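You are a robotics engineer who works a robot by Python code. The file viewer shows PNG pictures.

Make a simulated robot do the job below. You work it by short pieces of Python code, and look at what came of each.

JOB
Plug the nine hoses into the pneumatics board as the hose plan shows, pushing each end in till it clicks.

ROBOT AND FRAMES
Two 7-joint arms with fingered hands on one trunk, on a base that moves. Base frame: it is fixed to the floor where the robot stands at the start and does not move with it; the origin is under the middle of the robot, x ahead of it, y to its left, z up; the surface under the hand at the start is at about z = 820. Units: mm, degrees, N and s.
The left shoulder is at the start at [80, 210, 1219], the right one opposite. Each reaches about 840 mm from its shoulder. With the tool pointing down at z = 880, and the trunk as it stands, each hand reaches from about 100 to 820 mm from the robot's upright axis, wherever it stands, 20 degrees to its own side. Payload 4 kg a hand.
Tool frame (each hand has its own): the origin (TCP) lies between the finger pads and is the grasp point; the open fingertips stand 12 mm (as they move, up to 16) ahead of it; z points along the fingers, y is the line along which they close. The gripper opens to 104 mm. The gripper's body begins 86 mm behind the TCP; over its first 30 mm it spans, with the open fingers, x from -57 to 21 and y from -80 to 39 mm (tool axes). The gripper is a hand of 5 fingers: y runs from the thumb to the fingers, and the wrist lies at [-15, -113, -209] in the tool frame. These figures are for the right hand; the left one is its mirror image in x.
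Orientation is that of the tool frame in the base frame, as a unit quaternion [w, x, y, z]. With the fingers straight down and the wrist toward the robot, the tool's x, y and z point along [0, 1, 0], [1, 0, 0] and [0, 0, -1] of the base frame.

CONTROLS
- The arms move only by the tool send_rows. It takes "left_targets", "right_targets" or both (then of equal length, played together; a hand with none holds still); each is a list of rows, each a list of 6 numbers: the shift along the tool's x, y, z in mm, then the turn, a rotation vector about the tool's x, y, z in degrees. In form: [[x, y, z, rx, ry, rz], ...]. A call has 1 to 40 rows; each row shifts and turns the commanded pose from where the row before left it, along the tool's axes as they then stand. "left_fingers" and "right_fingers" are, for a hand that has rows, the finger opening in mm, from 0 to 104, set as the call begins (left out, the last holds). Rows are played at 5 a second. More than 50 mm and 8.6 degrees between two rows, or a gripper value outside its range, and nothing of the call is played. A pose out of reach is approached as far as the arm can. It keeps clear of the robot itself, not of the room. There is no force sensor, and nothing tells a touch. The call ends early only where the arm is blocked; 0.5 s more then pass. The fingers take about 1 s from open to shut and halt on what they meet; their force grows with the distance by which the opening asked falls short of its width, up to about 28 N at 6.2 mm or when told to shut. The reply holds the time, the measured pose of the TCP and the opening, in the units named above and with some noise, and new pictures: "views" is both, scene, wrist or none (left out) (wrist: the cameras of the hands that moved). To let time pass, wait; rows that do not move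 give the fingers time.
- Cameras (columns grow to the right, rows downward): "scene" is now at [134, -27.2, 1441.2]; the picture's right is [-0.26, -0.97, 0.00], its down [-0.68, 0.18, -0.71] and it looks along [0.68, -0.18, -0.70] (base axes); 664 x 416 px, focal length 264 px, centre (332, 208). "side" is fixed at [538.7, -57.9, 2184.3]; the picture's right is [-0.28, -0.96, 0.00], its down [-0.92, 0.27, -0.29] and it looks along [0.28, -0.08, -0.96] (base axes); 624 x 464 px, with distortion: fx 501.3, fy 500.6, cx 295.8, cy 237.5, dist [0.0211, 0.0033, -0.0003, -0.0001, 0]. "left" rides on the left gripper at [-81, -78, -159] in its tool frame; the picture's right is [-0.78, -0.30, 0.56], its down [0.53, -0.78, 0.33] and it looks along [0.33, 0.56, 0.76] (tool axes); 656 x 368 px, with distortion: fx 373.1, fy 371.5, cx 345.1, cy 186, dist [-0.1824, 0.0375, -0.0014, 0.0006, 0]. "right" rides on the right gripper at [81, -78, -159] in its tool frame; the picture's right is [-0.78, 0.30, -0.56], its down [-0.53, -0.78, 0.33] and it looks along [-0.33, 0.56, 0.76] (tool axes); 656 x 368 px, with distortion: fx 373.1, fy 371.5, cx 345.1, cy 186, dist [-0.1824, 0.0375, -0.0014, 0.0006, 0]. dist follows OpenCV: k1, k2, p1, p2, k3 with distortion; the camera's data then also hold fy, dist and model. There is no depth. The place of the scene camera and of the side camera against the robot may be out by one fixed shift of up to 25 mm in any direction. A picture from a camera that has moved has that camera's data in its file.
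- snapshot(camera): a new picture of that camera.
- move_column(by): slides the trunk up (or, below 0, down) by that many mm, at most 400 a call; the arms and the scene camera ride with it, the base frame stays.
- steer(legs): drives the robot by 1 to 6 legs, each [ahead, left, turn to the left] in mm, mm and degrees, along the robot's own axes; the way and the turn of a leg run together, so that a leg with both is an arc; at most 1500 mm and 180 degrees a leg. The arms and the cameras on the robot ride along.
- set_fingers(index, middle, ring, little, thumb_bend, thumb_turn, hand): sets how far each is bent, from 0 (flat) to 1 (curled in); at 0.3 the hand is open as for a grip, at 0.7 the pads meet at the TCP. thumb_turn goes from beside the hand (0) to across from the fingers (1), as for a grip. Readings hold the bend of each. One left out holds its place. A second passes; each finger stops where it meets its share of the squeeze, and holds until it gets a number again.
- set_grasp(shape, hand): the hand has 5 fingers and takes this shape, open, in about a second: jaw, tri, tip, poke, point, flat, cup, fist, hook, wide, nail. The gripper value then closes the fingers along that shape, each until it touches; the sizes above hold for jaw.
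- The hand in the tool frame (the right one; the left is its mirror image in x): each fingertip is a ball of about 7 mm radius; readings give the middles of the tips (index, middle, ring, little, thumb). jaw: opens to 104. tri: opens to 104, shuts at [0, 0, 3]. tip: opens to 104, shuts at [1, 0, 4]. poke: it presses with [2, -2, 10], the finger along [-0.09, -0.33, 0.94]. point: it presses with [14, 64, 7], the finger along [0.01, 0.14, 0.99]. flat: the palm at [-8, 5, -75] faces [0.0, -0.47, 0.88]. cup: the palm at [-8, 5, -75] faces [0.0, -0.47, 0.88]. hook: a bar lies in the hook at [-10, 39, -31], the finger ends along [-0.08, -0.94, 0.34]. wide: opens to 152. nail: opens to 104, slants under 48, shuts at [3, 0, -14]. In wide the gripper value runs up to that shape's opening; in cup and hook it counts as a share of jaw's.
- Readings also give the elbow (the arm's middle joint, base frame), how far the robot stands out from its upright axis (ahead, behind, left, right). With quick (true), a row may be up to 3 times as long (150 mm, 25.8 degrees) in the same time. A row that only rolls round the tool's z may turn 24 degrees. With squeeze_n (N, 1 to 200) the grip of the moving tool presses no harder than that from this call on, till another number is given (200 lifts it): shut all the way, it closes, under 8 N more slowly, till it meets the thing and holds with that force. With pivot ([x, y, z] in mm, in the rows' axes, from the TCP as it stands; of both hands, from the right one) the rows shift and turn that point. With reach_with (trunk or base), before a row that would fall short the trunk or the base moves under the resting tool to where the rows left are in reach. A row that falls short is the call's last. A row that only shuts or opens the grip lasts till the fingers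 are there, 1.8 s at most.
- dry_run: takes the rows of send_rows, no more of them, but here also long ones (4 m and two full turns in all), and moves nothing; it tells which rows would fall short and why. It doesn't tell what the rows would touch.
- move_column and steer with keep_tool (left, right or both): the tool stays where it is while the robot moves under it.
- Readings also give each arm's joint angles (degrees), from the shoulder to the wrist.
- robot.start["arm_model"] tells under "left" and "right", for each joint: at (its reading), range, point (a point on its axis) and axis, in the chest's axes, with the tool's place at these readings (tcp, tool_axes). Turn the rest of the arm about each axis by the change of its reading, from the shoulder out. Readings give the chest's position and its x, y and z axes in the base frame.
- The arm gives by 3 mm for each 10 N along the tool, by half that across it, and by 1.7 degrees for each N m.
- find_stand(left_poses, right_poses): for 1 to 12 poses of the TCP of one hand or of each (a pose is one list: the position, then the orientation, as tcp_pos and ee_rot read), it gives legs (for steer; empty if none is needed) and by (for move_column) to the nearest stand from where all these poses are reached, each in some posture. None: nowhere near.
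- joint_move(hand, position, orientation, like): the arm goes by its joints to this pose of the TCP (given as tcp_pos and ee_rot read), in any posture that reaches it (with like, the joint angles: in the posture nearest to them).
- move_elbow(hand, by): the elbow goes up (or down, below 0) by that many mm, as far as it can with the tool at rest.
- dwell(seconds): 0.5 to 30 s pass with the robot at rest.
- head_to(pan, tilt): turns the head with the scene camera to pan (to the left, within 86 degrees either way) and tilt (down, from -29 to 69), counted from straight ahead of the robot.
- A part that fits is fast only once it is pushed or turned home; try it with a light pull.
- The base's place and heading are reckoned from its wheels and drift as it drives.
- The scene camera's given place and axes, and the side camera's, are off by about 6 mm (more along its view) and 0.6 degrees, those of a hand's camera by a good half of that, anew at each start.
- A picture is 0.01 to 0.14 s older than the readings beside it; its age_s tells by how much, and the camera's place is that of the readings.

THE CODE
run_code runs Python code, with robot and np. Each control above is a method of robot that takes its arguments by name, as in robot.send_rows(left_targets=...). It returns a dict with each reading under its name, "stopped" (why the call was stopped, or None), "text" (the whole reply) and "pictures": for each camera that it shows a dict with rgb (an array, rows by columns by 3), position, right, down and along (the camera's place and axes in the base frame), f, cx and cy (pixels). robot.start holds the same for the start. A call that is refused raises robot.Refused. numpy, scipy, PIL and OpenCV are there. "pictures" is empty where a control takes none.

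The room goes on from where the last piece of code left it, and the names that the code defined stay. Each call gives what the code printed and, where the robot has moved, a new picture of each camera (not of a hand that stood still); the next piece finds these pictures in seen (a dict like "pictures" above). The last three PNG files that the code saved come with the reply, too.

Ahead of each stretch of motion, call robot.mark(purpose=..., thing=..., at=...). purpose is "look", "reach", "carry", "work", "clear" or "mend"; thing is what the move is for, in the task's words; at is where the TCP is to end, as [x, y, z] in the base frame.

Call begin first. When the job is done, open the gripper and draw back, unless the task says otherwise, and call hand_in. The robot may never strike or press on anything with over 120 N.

Request:
begin()

```text
The code runs in /workdir/runs/start0.
t: 0.0
left_tcp_pos: [505.4, 193.0, 1044.7]
left_ee_rot: [-0.001, 0.707, 0.707, 0.0]
left_gripper_width: 103.5
left_shape: jaw
left_bend: [0.3, 0.3, 0.3, 0.3, 0.3, 0.97]
left_fingertips: [[-5.8, 58.5, 2.7], [10.2, 59.3, 3.5], [28.3, 59.6, -0.5], [43.0, 57.1, -19.0], [0.1, -58.7, 1.8]]
left_joint angles: [0.4, 41.8, -1.0, 110.0, 0.4, -114.7, 0.8]
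left_elbow: [265.8, 211.6, 981.2]
right_tcp_pos: [547.2, -235.7, 1037.6]
right_ee_rot: [-0.001, 0.707, 0.707, 0.0]
right_gripper_width: 103.5
right_shape: jaw
right_bend: [0.3, 0.3, 0.3, 0.3, 0.3, 0.97]
right_fingertips: [[5.7, 57.2, 3.3], [-10.8, 59.1, 4.3], [-27.3, 59.0, -0.7], [-43.0, 57.1, -19.0], [-0.3, -58.9, 1.9]]
right_joint angles: [13.2, 45.0, -8.4, 100.2, 9.5, -107.3, 0.7]
right_elbow: [272.5, -259.2, 992.0]
trunk travel left (down, up): [-594.0, 246.0]
robot x, y, heading: [-0.9, 3.2, -0.0]
stands out: [624.0, 270.0, 275.0, 308.0]
chest position: [2.6, 1.1, 1218.5]
chest axes: [[1.0, 0.0, -0.0028], [0.0, 1.0, 0.0002], [0.0028, -0.0002, 1.0]]
head pan, tilt: [-15.1, 44.7]
at 0 s; pictures: scene, right, left, side
```

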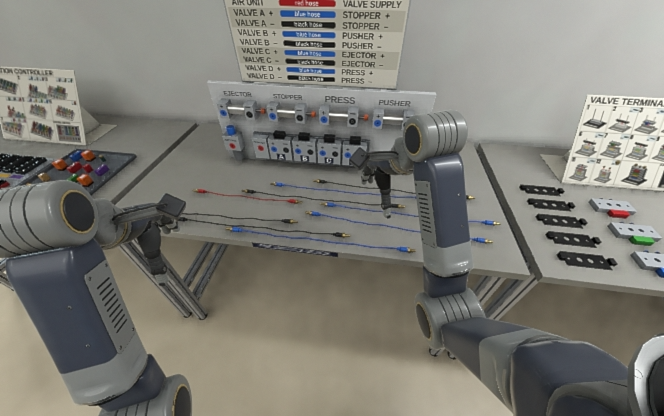

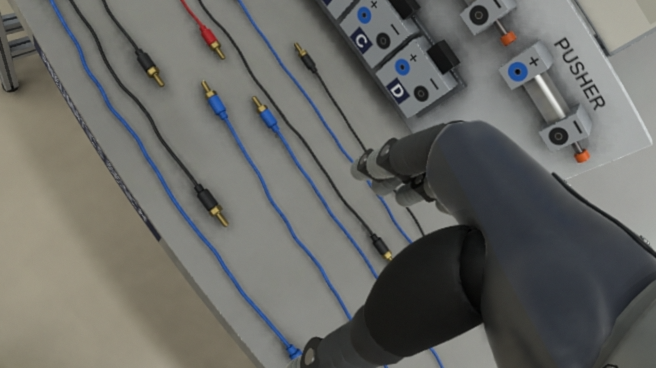

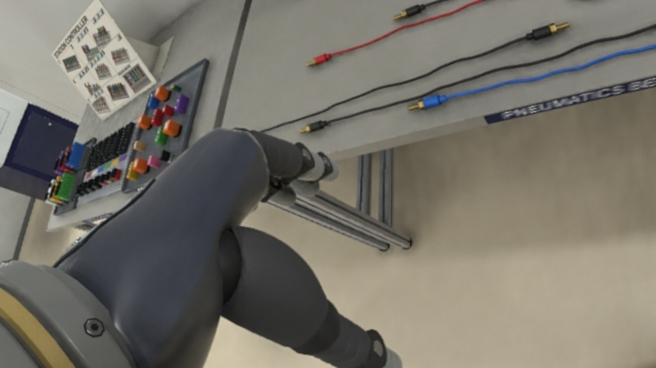

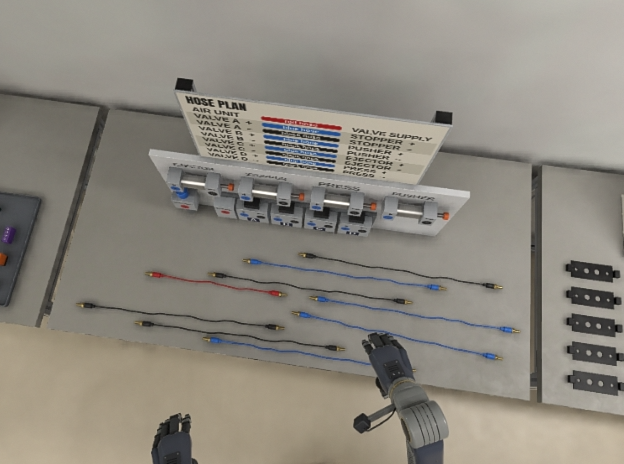

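```python
import cv2, json, os
from PIL import Image
print(os.getcwd())
print(robot.start.keys())
for k,v in robot.start['pictures'].items():
    print(k,{a:(b if a!='rgb' else b.shape) for a,b in v.items()})
print(robot.start['arm_model'])
def up(rgb,name,box=None,s=3):
    im=Image.fromarray(rgb)
    if box: im=im.crop(box)
    im=im.resize((int(im.width*s),int(im.height*s)),Image.LANCZOS); im.save(name)
P=robot.start['pictures']
up(P['scene']['rgb'],'a.png',(170,0,520,270),4)
up(P['side']['rgb'],'b.png',(60,60,540,400),3)
up(P['right']['rgb'],'c.png',None,2)
```

```text
/workdir/runs/start0
dict_keys(['stopped', 'text', 't', 'left_tcp_pos', 'left_ee_rot', 'left_gripper_width', 'left_shape', 'left_bend', 'left_fingertips', 'left_joint angles', 'left_elbow', 'right_tcp_pos', 'right_ee_rot', 'right_gripper_width', 'right_shape', 'right_bend', 'right_fingertips', 'right_joint angles', 'right_elbow', 'trunk travel left (down, up)', 'robot x, y, heading', 'stands out', 'chest position', 'chest axes', 'head pan, tilt', 'pictures', 'arm_model'])
scene {'position': array([ 134. ,  -27.2, 1441.2]), 'right': array([-2.600e-01, -9.656e-01,  6.000e-04]), 'down': array([-0.6807,  0.1829, -0.7093]), 'along': array([ 0.6848, -0.1848, -0.7049]), 'f': 264.3, 'cx': 332.0, 'cy': 208.0, 'age_s': 0.124, 'rgb': (416, 664, 3)}
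right {'position': array([ 469.7, -153.3, 1198. ]), 'right': array([ 0.2973, -0.7765,  0.5555]), 'down': array([-0.7767, -0.5351, -0.3323]), 'along': array([ 0.5552, -0.3327, -0.7623]), 'f': 373.1, 'cx': 345.1, 'cy': 186.0, 'fy': 371.5, 'dist': array([-0.1824,  0.0375, -0.0014,  0.0006,  0.    ]), 'model': 'radial', 'age_s': 0.124, 'rgb': (368, 656, 3)}
left {'position': array([ 426.2,  110.5, 1202.9]), 'right': array([-0.2967, -0.7754, -0.5574]), 'down': array([-0.7765,  0.5356, -0.3318]), 'along': array([ 0.5559,  0.3344, -0.761 ]), 'f': 373.1, 'cx': 345.1, 'cy': 186.0, 'fy': 371.5, 'dist': array([-0.1824,  0.0375, -0.0014,  0.0006,  0.    ]), 'model': 'radial', 'age_s': 0.113, 'rgb': (368, 656, 3)}
side {'position': array([ 538.7,  -57.9, 2184.3]), 'right': array([-0.2848, -0.9586,  0.    ]), 'down': array([-0.9163,  0.2723, -0.2936]), 'along': array([ 0.2815, -0.0836, -0.9559]), 'f': 501.3, 'cx': 295.8, 'cy': 237.5, 'fy': 500.6, 'dist': array([ 0.0211,  0.0033, -0.0003, -0.0001,  0.    ]), 'model': 'radial', 'age_s': 0.134, 'rgb': (464, 624, 3)}
{'left': {'at': [0.44, 41.8, -1.01, 110.05, 0.38, -114.74, 0.81], 'range': [[-107.0, 107.0], [-66.0, 124.0], [-147.0, 147.0], [2.0, 147.0], [-164.0, 164.0], [-115.0, 115.0], [-172.0, 172.0]], 'point': [[76.4, 210.2, 70.3], [76.6, 210.2, 0.3], [136.8, 210.7, -66.6], [262.3, 212.0, -236.2], [289.7, 210.7, -142.0], [385.4, 208.2, 38.1], [427.8, 208.1, -17.6]], 'axis': [[-0.0028, 0.0002, 1.0], [0.0078, -1.0, 0.0002], [-0.6686, -0.005, 0.7436], [-0.0053, -0.9999, -0.0115], [-0.4693, 0.0127, -0.8829], [-0.0112, -0.9999, -0.0084], [-0.6055, 0.0001, 0.7959]], 'slides': [False, False, False, False, False, False, False], 'tcp': [499.9, 193.1, -170.6], 'tool_axes': [[0.0, 1.0, -0.0002], [1.0, 0.0, 0.0046], [0.0046, -0.0002, -1.0]]}, 'right':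 {'at': [13.17, 44.98, -8.42, 100.16, 9.53, -107.28, 0.74], 'range': [[-107.0, 107.0], [-66.0, 124.0], [-147.0, 147.0], [2.0, 147.0], [-164.0, 164.0], [-115.0, 115.0], [-172.0, 172.0]], 'point': [[76.4, -209.8, 70.4], [76.6, -209.8, 0.4], [138.7, -224.3, -63.1], [269.4, -257.8, -225.3], [309.0, -253.4, -135.7], [427.2, -251.0, 30.5], [469.6, -250.9, -25.2]], 'axis': [[0.0028, -0.0002, -1.0], [-0.2278, -0.9737, -0.0005], [0.6902, -0.1612, -0.7054], [-0.1248, -0.9868, 0.1034], [0.5799, 0.012, 0.8146], [0.0103, -0.9999, 0.0074], [0.6056, 0.0003, -0.7958]], 'slides': [False, False, False, False, False, False, False], 'tcp': [541.7, -235.9, -178.2], 'tool_axes': [[0.0, 1.0, 0.0004], [1.0, 0.0, 0.0047], [0.0047, 0.0004, -1.0]]}}
at 0 s; pictures: a.png, b.png, c.png
```

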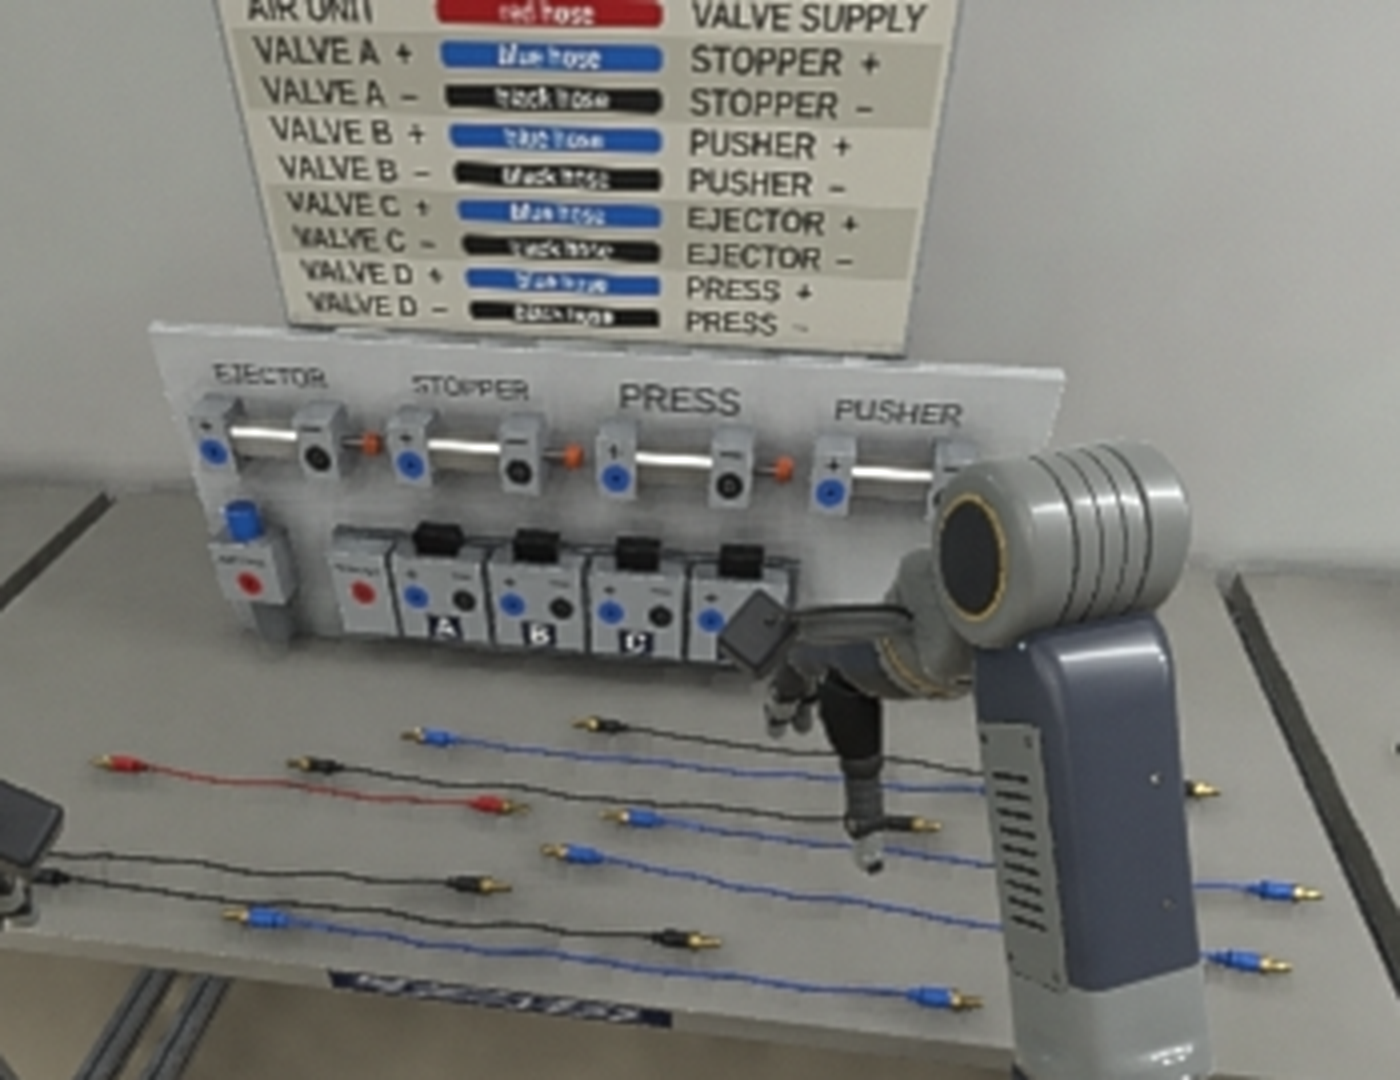

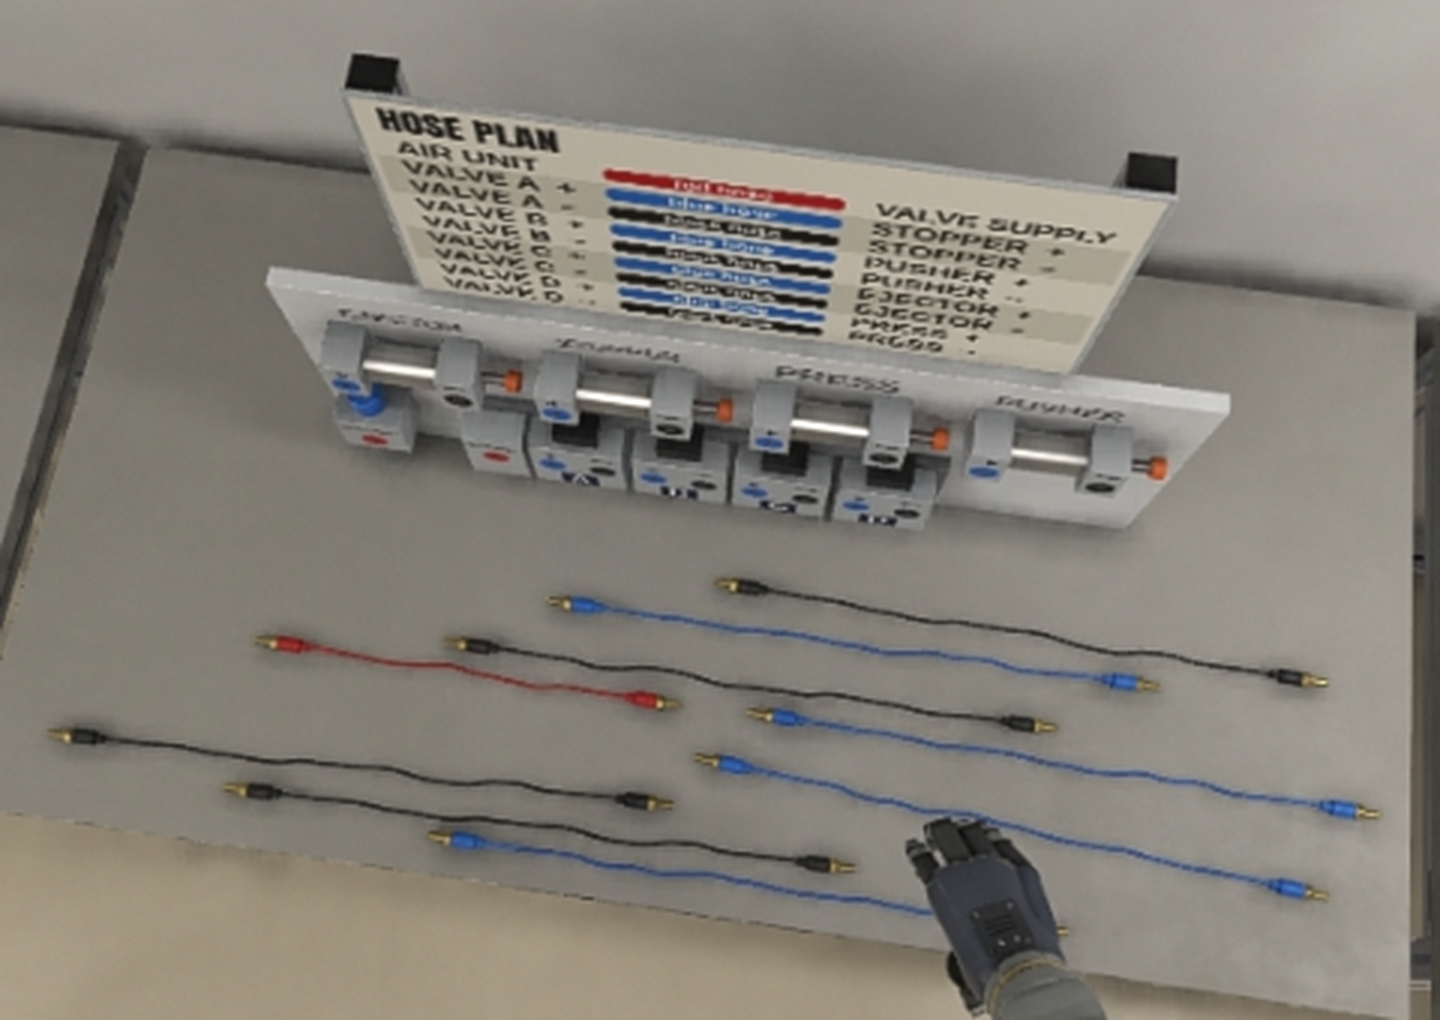

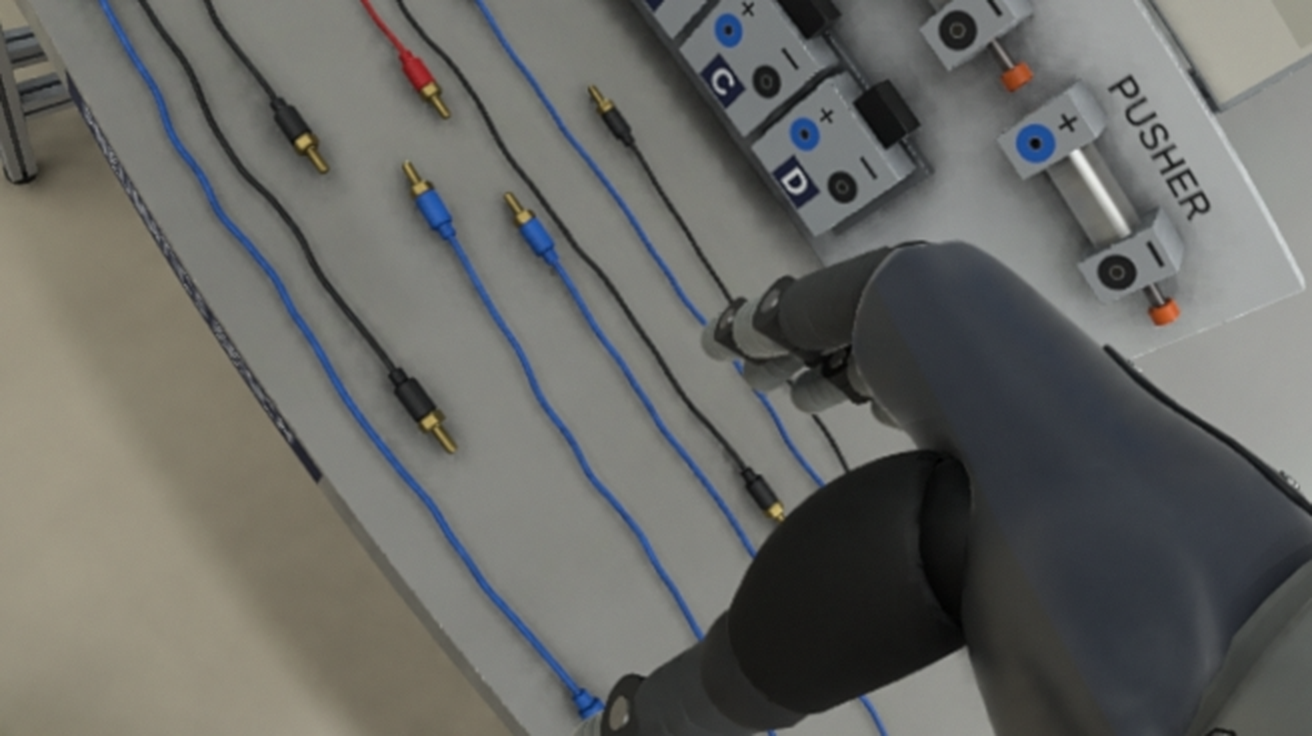

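```python
from scipy.spatial.transform import Rotation as Rot
from scipy.optimize import least_squares
np.set_printoptions(precision=2,suppress=True,linewidth=160)
def K(c): return np.array([[c['f'],0,c['cx']],[0,c.get('fy',c['f']),c['cy']],[0,0,1.]])
def D(c): return np.array(c.get('dist',np.zeros(5)),float)
def Rc(c):
    M=np.array([c['right'],c['down'],c['along']],float)
    u,s,vt=np.linalg.svd(M); return u@vt
def proj(c,X):
    X=np.atleast_2d(np.array(X,float)); Y=(X-c['position'])@Rc(c).T
    p,_=cv2.projectPoints(Y,np.zeros(3),np.zeros(3),K(c),D(c)); return p[:,0,:]
def ray(c,uv):
    p=cv2.undistortPointsIter(np.array([[uv]],float),K(c),D(c),None,None,(3,50,1e-9))[0,0]
    d=Rc(c).T@np.array([p[0],p[1],1]); return d/np.linalg.norm(d)
def onplane(c,uv,p0,n):
    d=ray(c,uv); o=np.array(c['position']); t=((np.array(p0)-o)@n)/(d@n); return o+t*d
def onz(c,uv,z): return onplane(c,uv,[0,0,z],np.array([0,0,1.]))
def tri(obs):
    A=np.zeros((3,3));b=np.zeros(3)
    for c,uv in obs:
        d=ray(c,uv);M=np.eye(3)-np.outer(d,d);A+=M;b+=M@c['position']
    X=np.linalg.solve(A,b)
    return X,[np.round(proj(c,X)[0]-uv,1) for c,uv in obs]
def snap(cam,n=1):
    rs=[robot.snapshot(camera=cam) for i in range(n)]
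    c=dict(rs[0]['pictures'][cam])
    if n>1:
        c['rgb']=np.mean([r['pictures'][cam]['rgb'] for r in rs],0).round().astype(np.uint8)
        for k in ['position','right','down','along']:
            c[k]=np.mean([r['pictures'][cam][k] for r in rs],0)
    return c
r=robot.snapshot(camera='scene'); print(r.keys(), r['text'])
S0={k:snap(k,5) for k in ['scene','side','right','left']}
def grid(c,name,box,s,step=10,pts=None):
    rgb=c['rgb'] if isinstance(c,dict) else c
    x0,y0,x1,y1=box
    im=np.array(Image.fromarray(rgb).crop(box).resize((int((x1-x0)*s),int((y1-y0)*s)),Image.BICUBIC)).copy()
    if step:
        for x in range((x0//step+1)*step,x1,step):
            X=int((x-x0+.5)*s); cv2.line(im,(X,0),(X,8),(255,255,0),1)
            if x%(2*step)==0: cv2.putText(im,str(x),(X-12,20),0,.4,(255,255,0),1)
        for y in range((y0//step+1)*step,y1,step):
            Y=int((y-y0+.5)*s); cv2.line(im,(0,Y),(8,Y),(255,255,0),1)
            if y%(2*step)==0: cv2.putText(im,str(y),(10,Y+4),0,.4,(255,255,0),1)
    if pts is not None:
        for p in pts:
            if np.all(np.isfinite(p)) and np.abs(p).max()<5000:
                cv2.drawMarker(im,(int(round((p[0]-x0+.5)*s)),int(round((p[1]-y0+.5)*s))),(0,255,0),cv2.MARKER_CROSS,9,1)
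    Image.fromarray(im).save(name)
grid(S0['scene'],'a.png',(200,70,450,180),6)
grid(S0['side'],'b.png',(140,140,480,250),4.5)
grid(S0['right'],'c.png',(300,0,656,200),4)
```

```text
dict_keys(['stopped', 'text', 'taken', 'pictures']) taken
at 0 s; pictures: a.png, b.png, c.png
```

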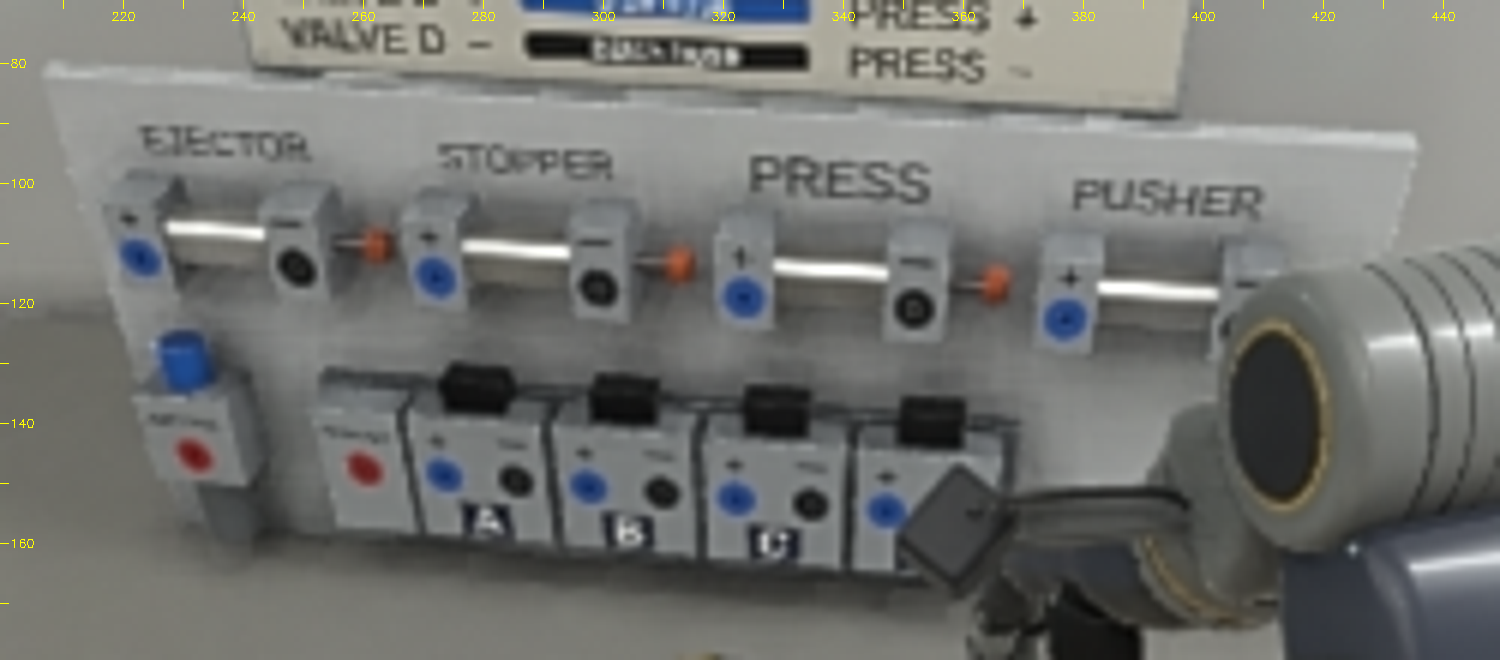

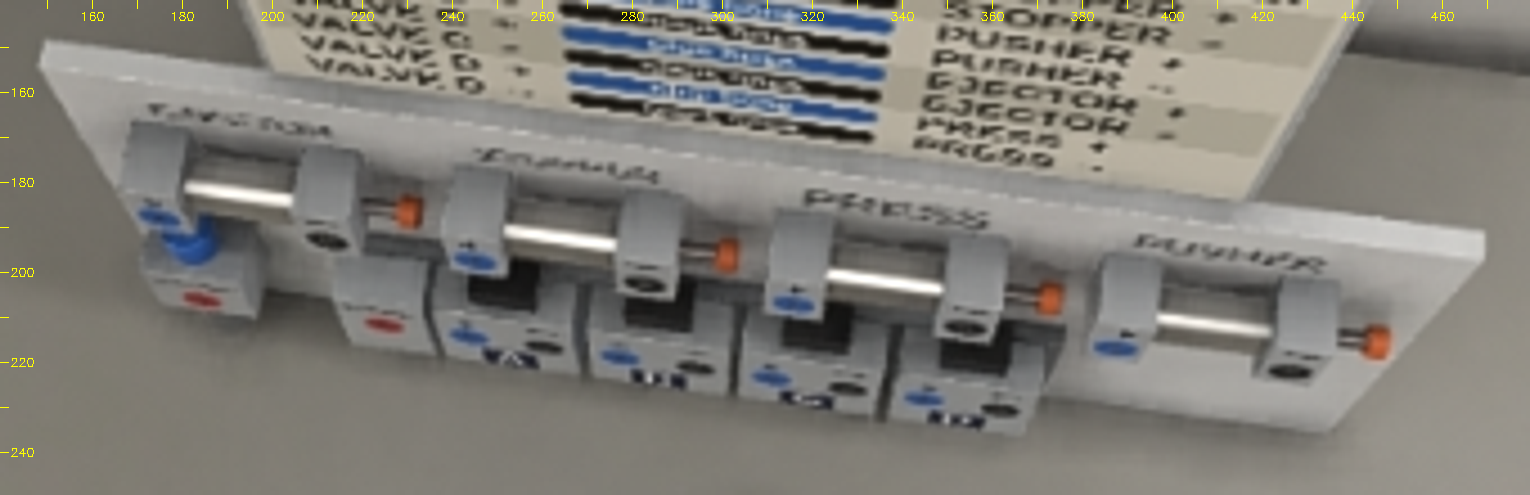

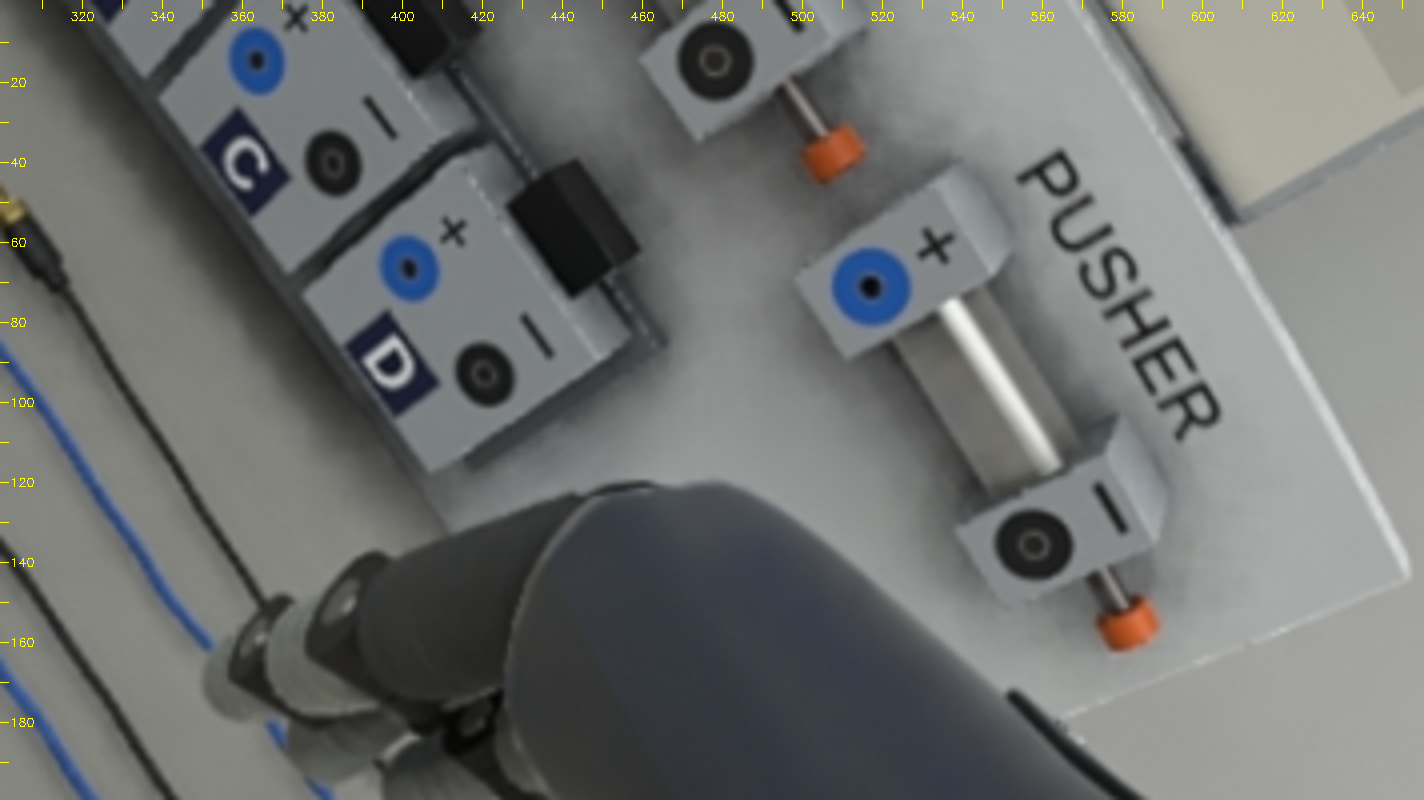

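```python
def z2p(X,Y,x0,y0,s): return np.array([x0+X/s-.5,y0+Y/s-.5])
names=['E+','E-','S+','S-','P+','P-','U+','U-','AIR','SUP','A+','A-','B+','B-','C+','C-','D+','D-']
sc={'E+':(141,258),'E-':(297,268),'S+':(436,278),'S-':(598,288),'P+':(744,298),'P-':(914,309),'U+':(1066,319),'AIR':(195,455),'SUP':(365,469),'A+':(443,476),'A-':(516,481),'B+':(589,487),'B-':(662,493),'C+':(736,498),'C-':(811,504),'D+':(885,510)}
sd={'E+':(159,217),'E-':(326,240),'S+':(475,262),'S-':(644,284),'P+':(794,304),'P-':(965,327),'U+':(1115,348),'U-':(1290,371),'AIR':(202,299),'SUP':(383,324),'A+':(467,336),'A-':(543,347),'B+':(619,357),'B-':(695,368),'C+':(771,378),'C-':(847,388),'D+':(923,399),'D-':(999,409)}
rt={'C+':(257,61),'C-':(333,163),'D+':(409,268),'D-':(485,374),'P-':(715,61),'U+':(871,287),'U-':(1034,544)}
OBS0={n:[] for n in names}
for n in names:
    if n in sc: OBS0[n].append(('scene',z2p(*sc[n],200,70,6)))
    if n in sd: OBS0[n].append(('side',z2p(*sd[n],140,140,4.5)))
    if n in rt: OBS0[n].append(('right',z2p(*rt[n],300,0,4)))
for n in names:
    o=[(S0[k],p) for k,p in OBS0[n]]
    print(n,*tri(o), '| scene+side', tri([(S0[k],p) for k,p in OBS0[n] if k!='right'])[0] if n in sc else '')
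grid(S0['side'],'a.png',(65,240,300,370),6)
grid(S0['side'],'b.png',(285,240,530,390),6)
grid(S0['scene'],'c.png',(160,170,510,265),4.4)
```

```text
E+ [1088.27  100.18 1028.34] [array([ 2.4, -0.2]), array([-3.1,  1. ])] | scene+side [1088.27  100.18 1028.34]
E- [1048.63   14.2  1029.82] [array([ 2.1, -0.2]), array([-2.8,  0.8])] | scene+side [1048.63   14.2  1029.82]
S+ [1012.59  -61.08 1031.2 ] [array([ 2.1, -0.2]), array([-2.8,  0.7])] | scene+side [1012.59  -61.08 1031.2 ]
S- [ 973.67 -146.54 1032.76] [array([ 2. , -0.2]), array([-2.7,  0.5])] | scene+side [ 973.67 -146.54 1032.76]
P+ [ 939.3  -221.71 1033.64] [array([ 1.9, -0.2]), array([-2.6,  0.3])] | scene+side [ 939.3  -221.71 1033.64]
P- [ 899.2  -305.13 1037.72] [array([ 1.4, -0.8]), array([-2.8,  0.3]), array([0.2, 2.3])] | scene+side [ 900.08 -306.81 1035.08]
U+ [ 865.32 -379.04 1038.24] [array([ 1.3, -0.6]), array([-2.7, -0.1]), array([0.5, 2.3])] | scene+side [ 865.4  -380.66 1036.5 ]
U- [ 826.8  -466.2  1039.42] [array([-2. , -0.6]), array([2.2, 3.3])] | scene+side 
AIR [1090.56  103.78  897.34] [array([ 2.1, -0.3]), array([-2.8,  0.9])] | scene+side [1090.56  103.78  897.34]
SUP [1043.65    1.24  898.56] [array([ 1.8, -0.2]), array([-2.4,  0.7])] | scene+side [1043.65    1.24  898.56]
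A+ [1021.67  -45.42  899.23] [array([ 1.9, -0.2]), array([-2.5,  0.6])] | scene+side [1021.67  -45.42  899.23]
A- [1001.36  -88.04  900.95] [array([ 1.7, -0.2]), array([-2.3,  0.5])] | scene+side [1001.36  -88.04  900.95]
B+ [ 982.21 -130.39  901.38] [array([ 1.7, -0.2]), array([-2.2,  0.4])] | scene+side [ 982.21 -130.39  901.38]
B- [ 962.31 -172.25  902.43] [array([ 1.6, -0.2]), array([-2.2,  0.4])] | scene+side [ 962.31 -172.25  902.43]
C+ [ 941.47 -212.94  907.96] [array([ 1.4, -0.9]), array([-2.4,  0.4]), array([-0.4,  1.9])] | scene+side [ 942.97 -214.15  903.87]
C- [ 922.76 -254.55  908.16] [array([ 1.2, -0.8]), array([-2.4,  0.3]), array([-0.1,  2. ])] | scene+side [ 923.97 -256.07  904.42]
D+ [ 903.54 -295.65  908.65] [array([ 1.3, -0.7]), array([-2.5,  0.2]), array([-0.1,  1.8])] | scene+side [ 904.31 -297.05  905.65]
D- [ 883.82 -338.97  911.41] [array([-1.5, -0. ]), array([2. , 2.1])] | scene+side
at 0 s; pictures: a.png, b.png, c.png
```

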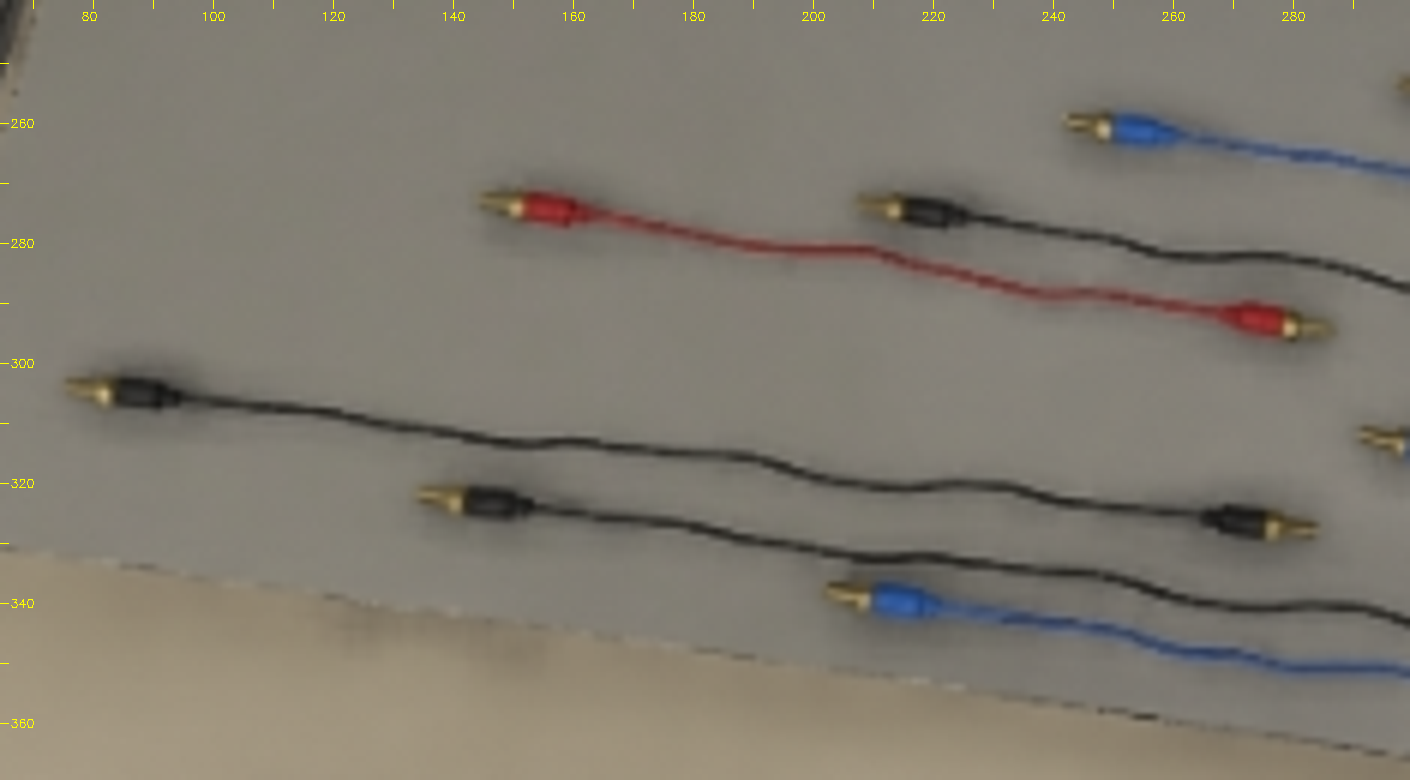

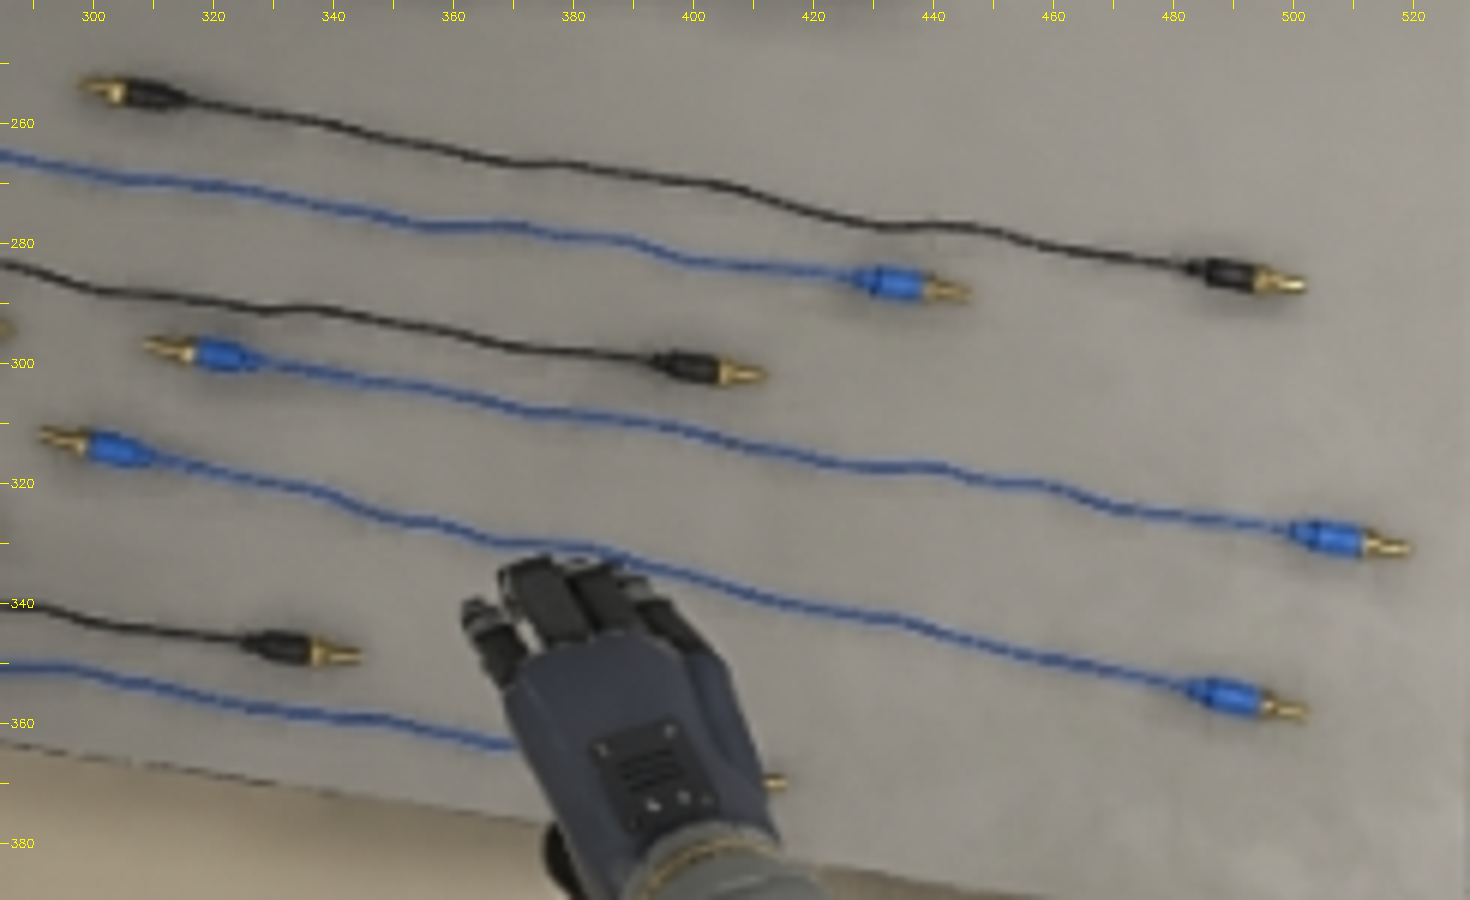

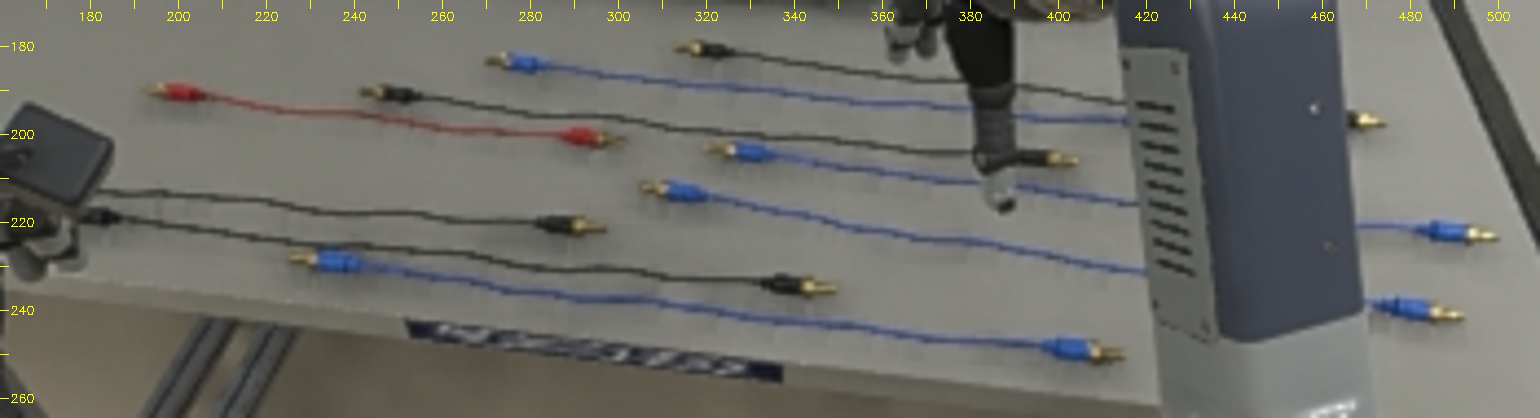

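```python
grid(S0['right'],'a.png',(120,30,330,240),6)
grid(S0['left'],'b.png',(285,0,585,145),5)
grid(S0['right'],'c.png',(270,210,420,368),6)
```

```text
at 0 s; pictures: a.png, b.png, c.png
```

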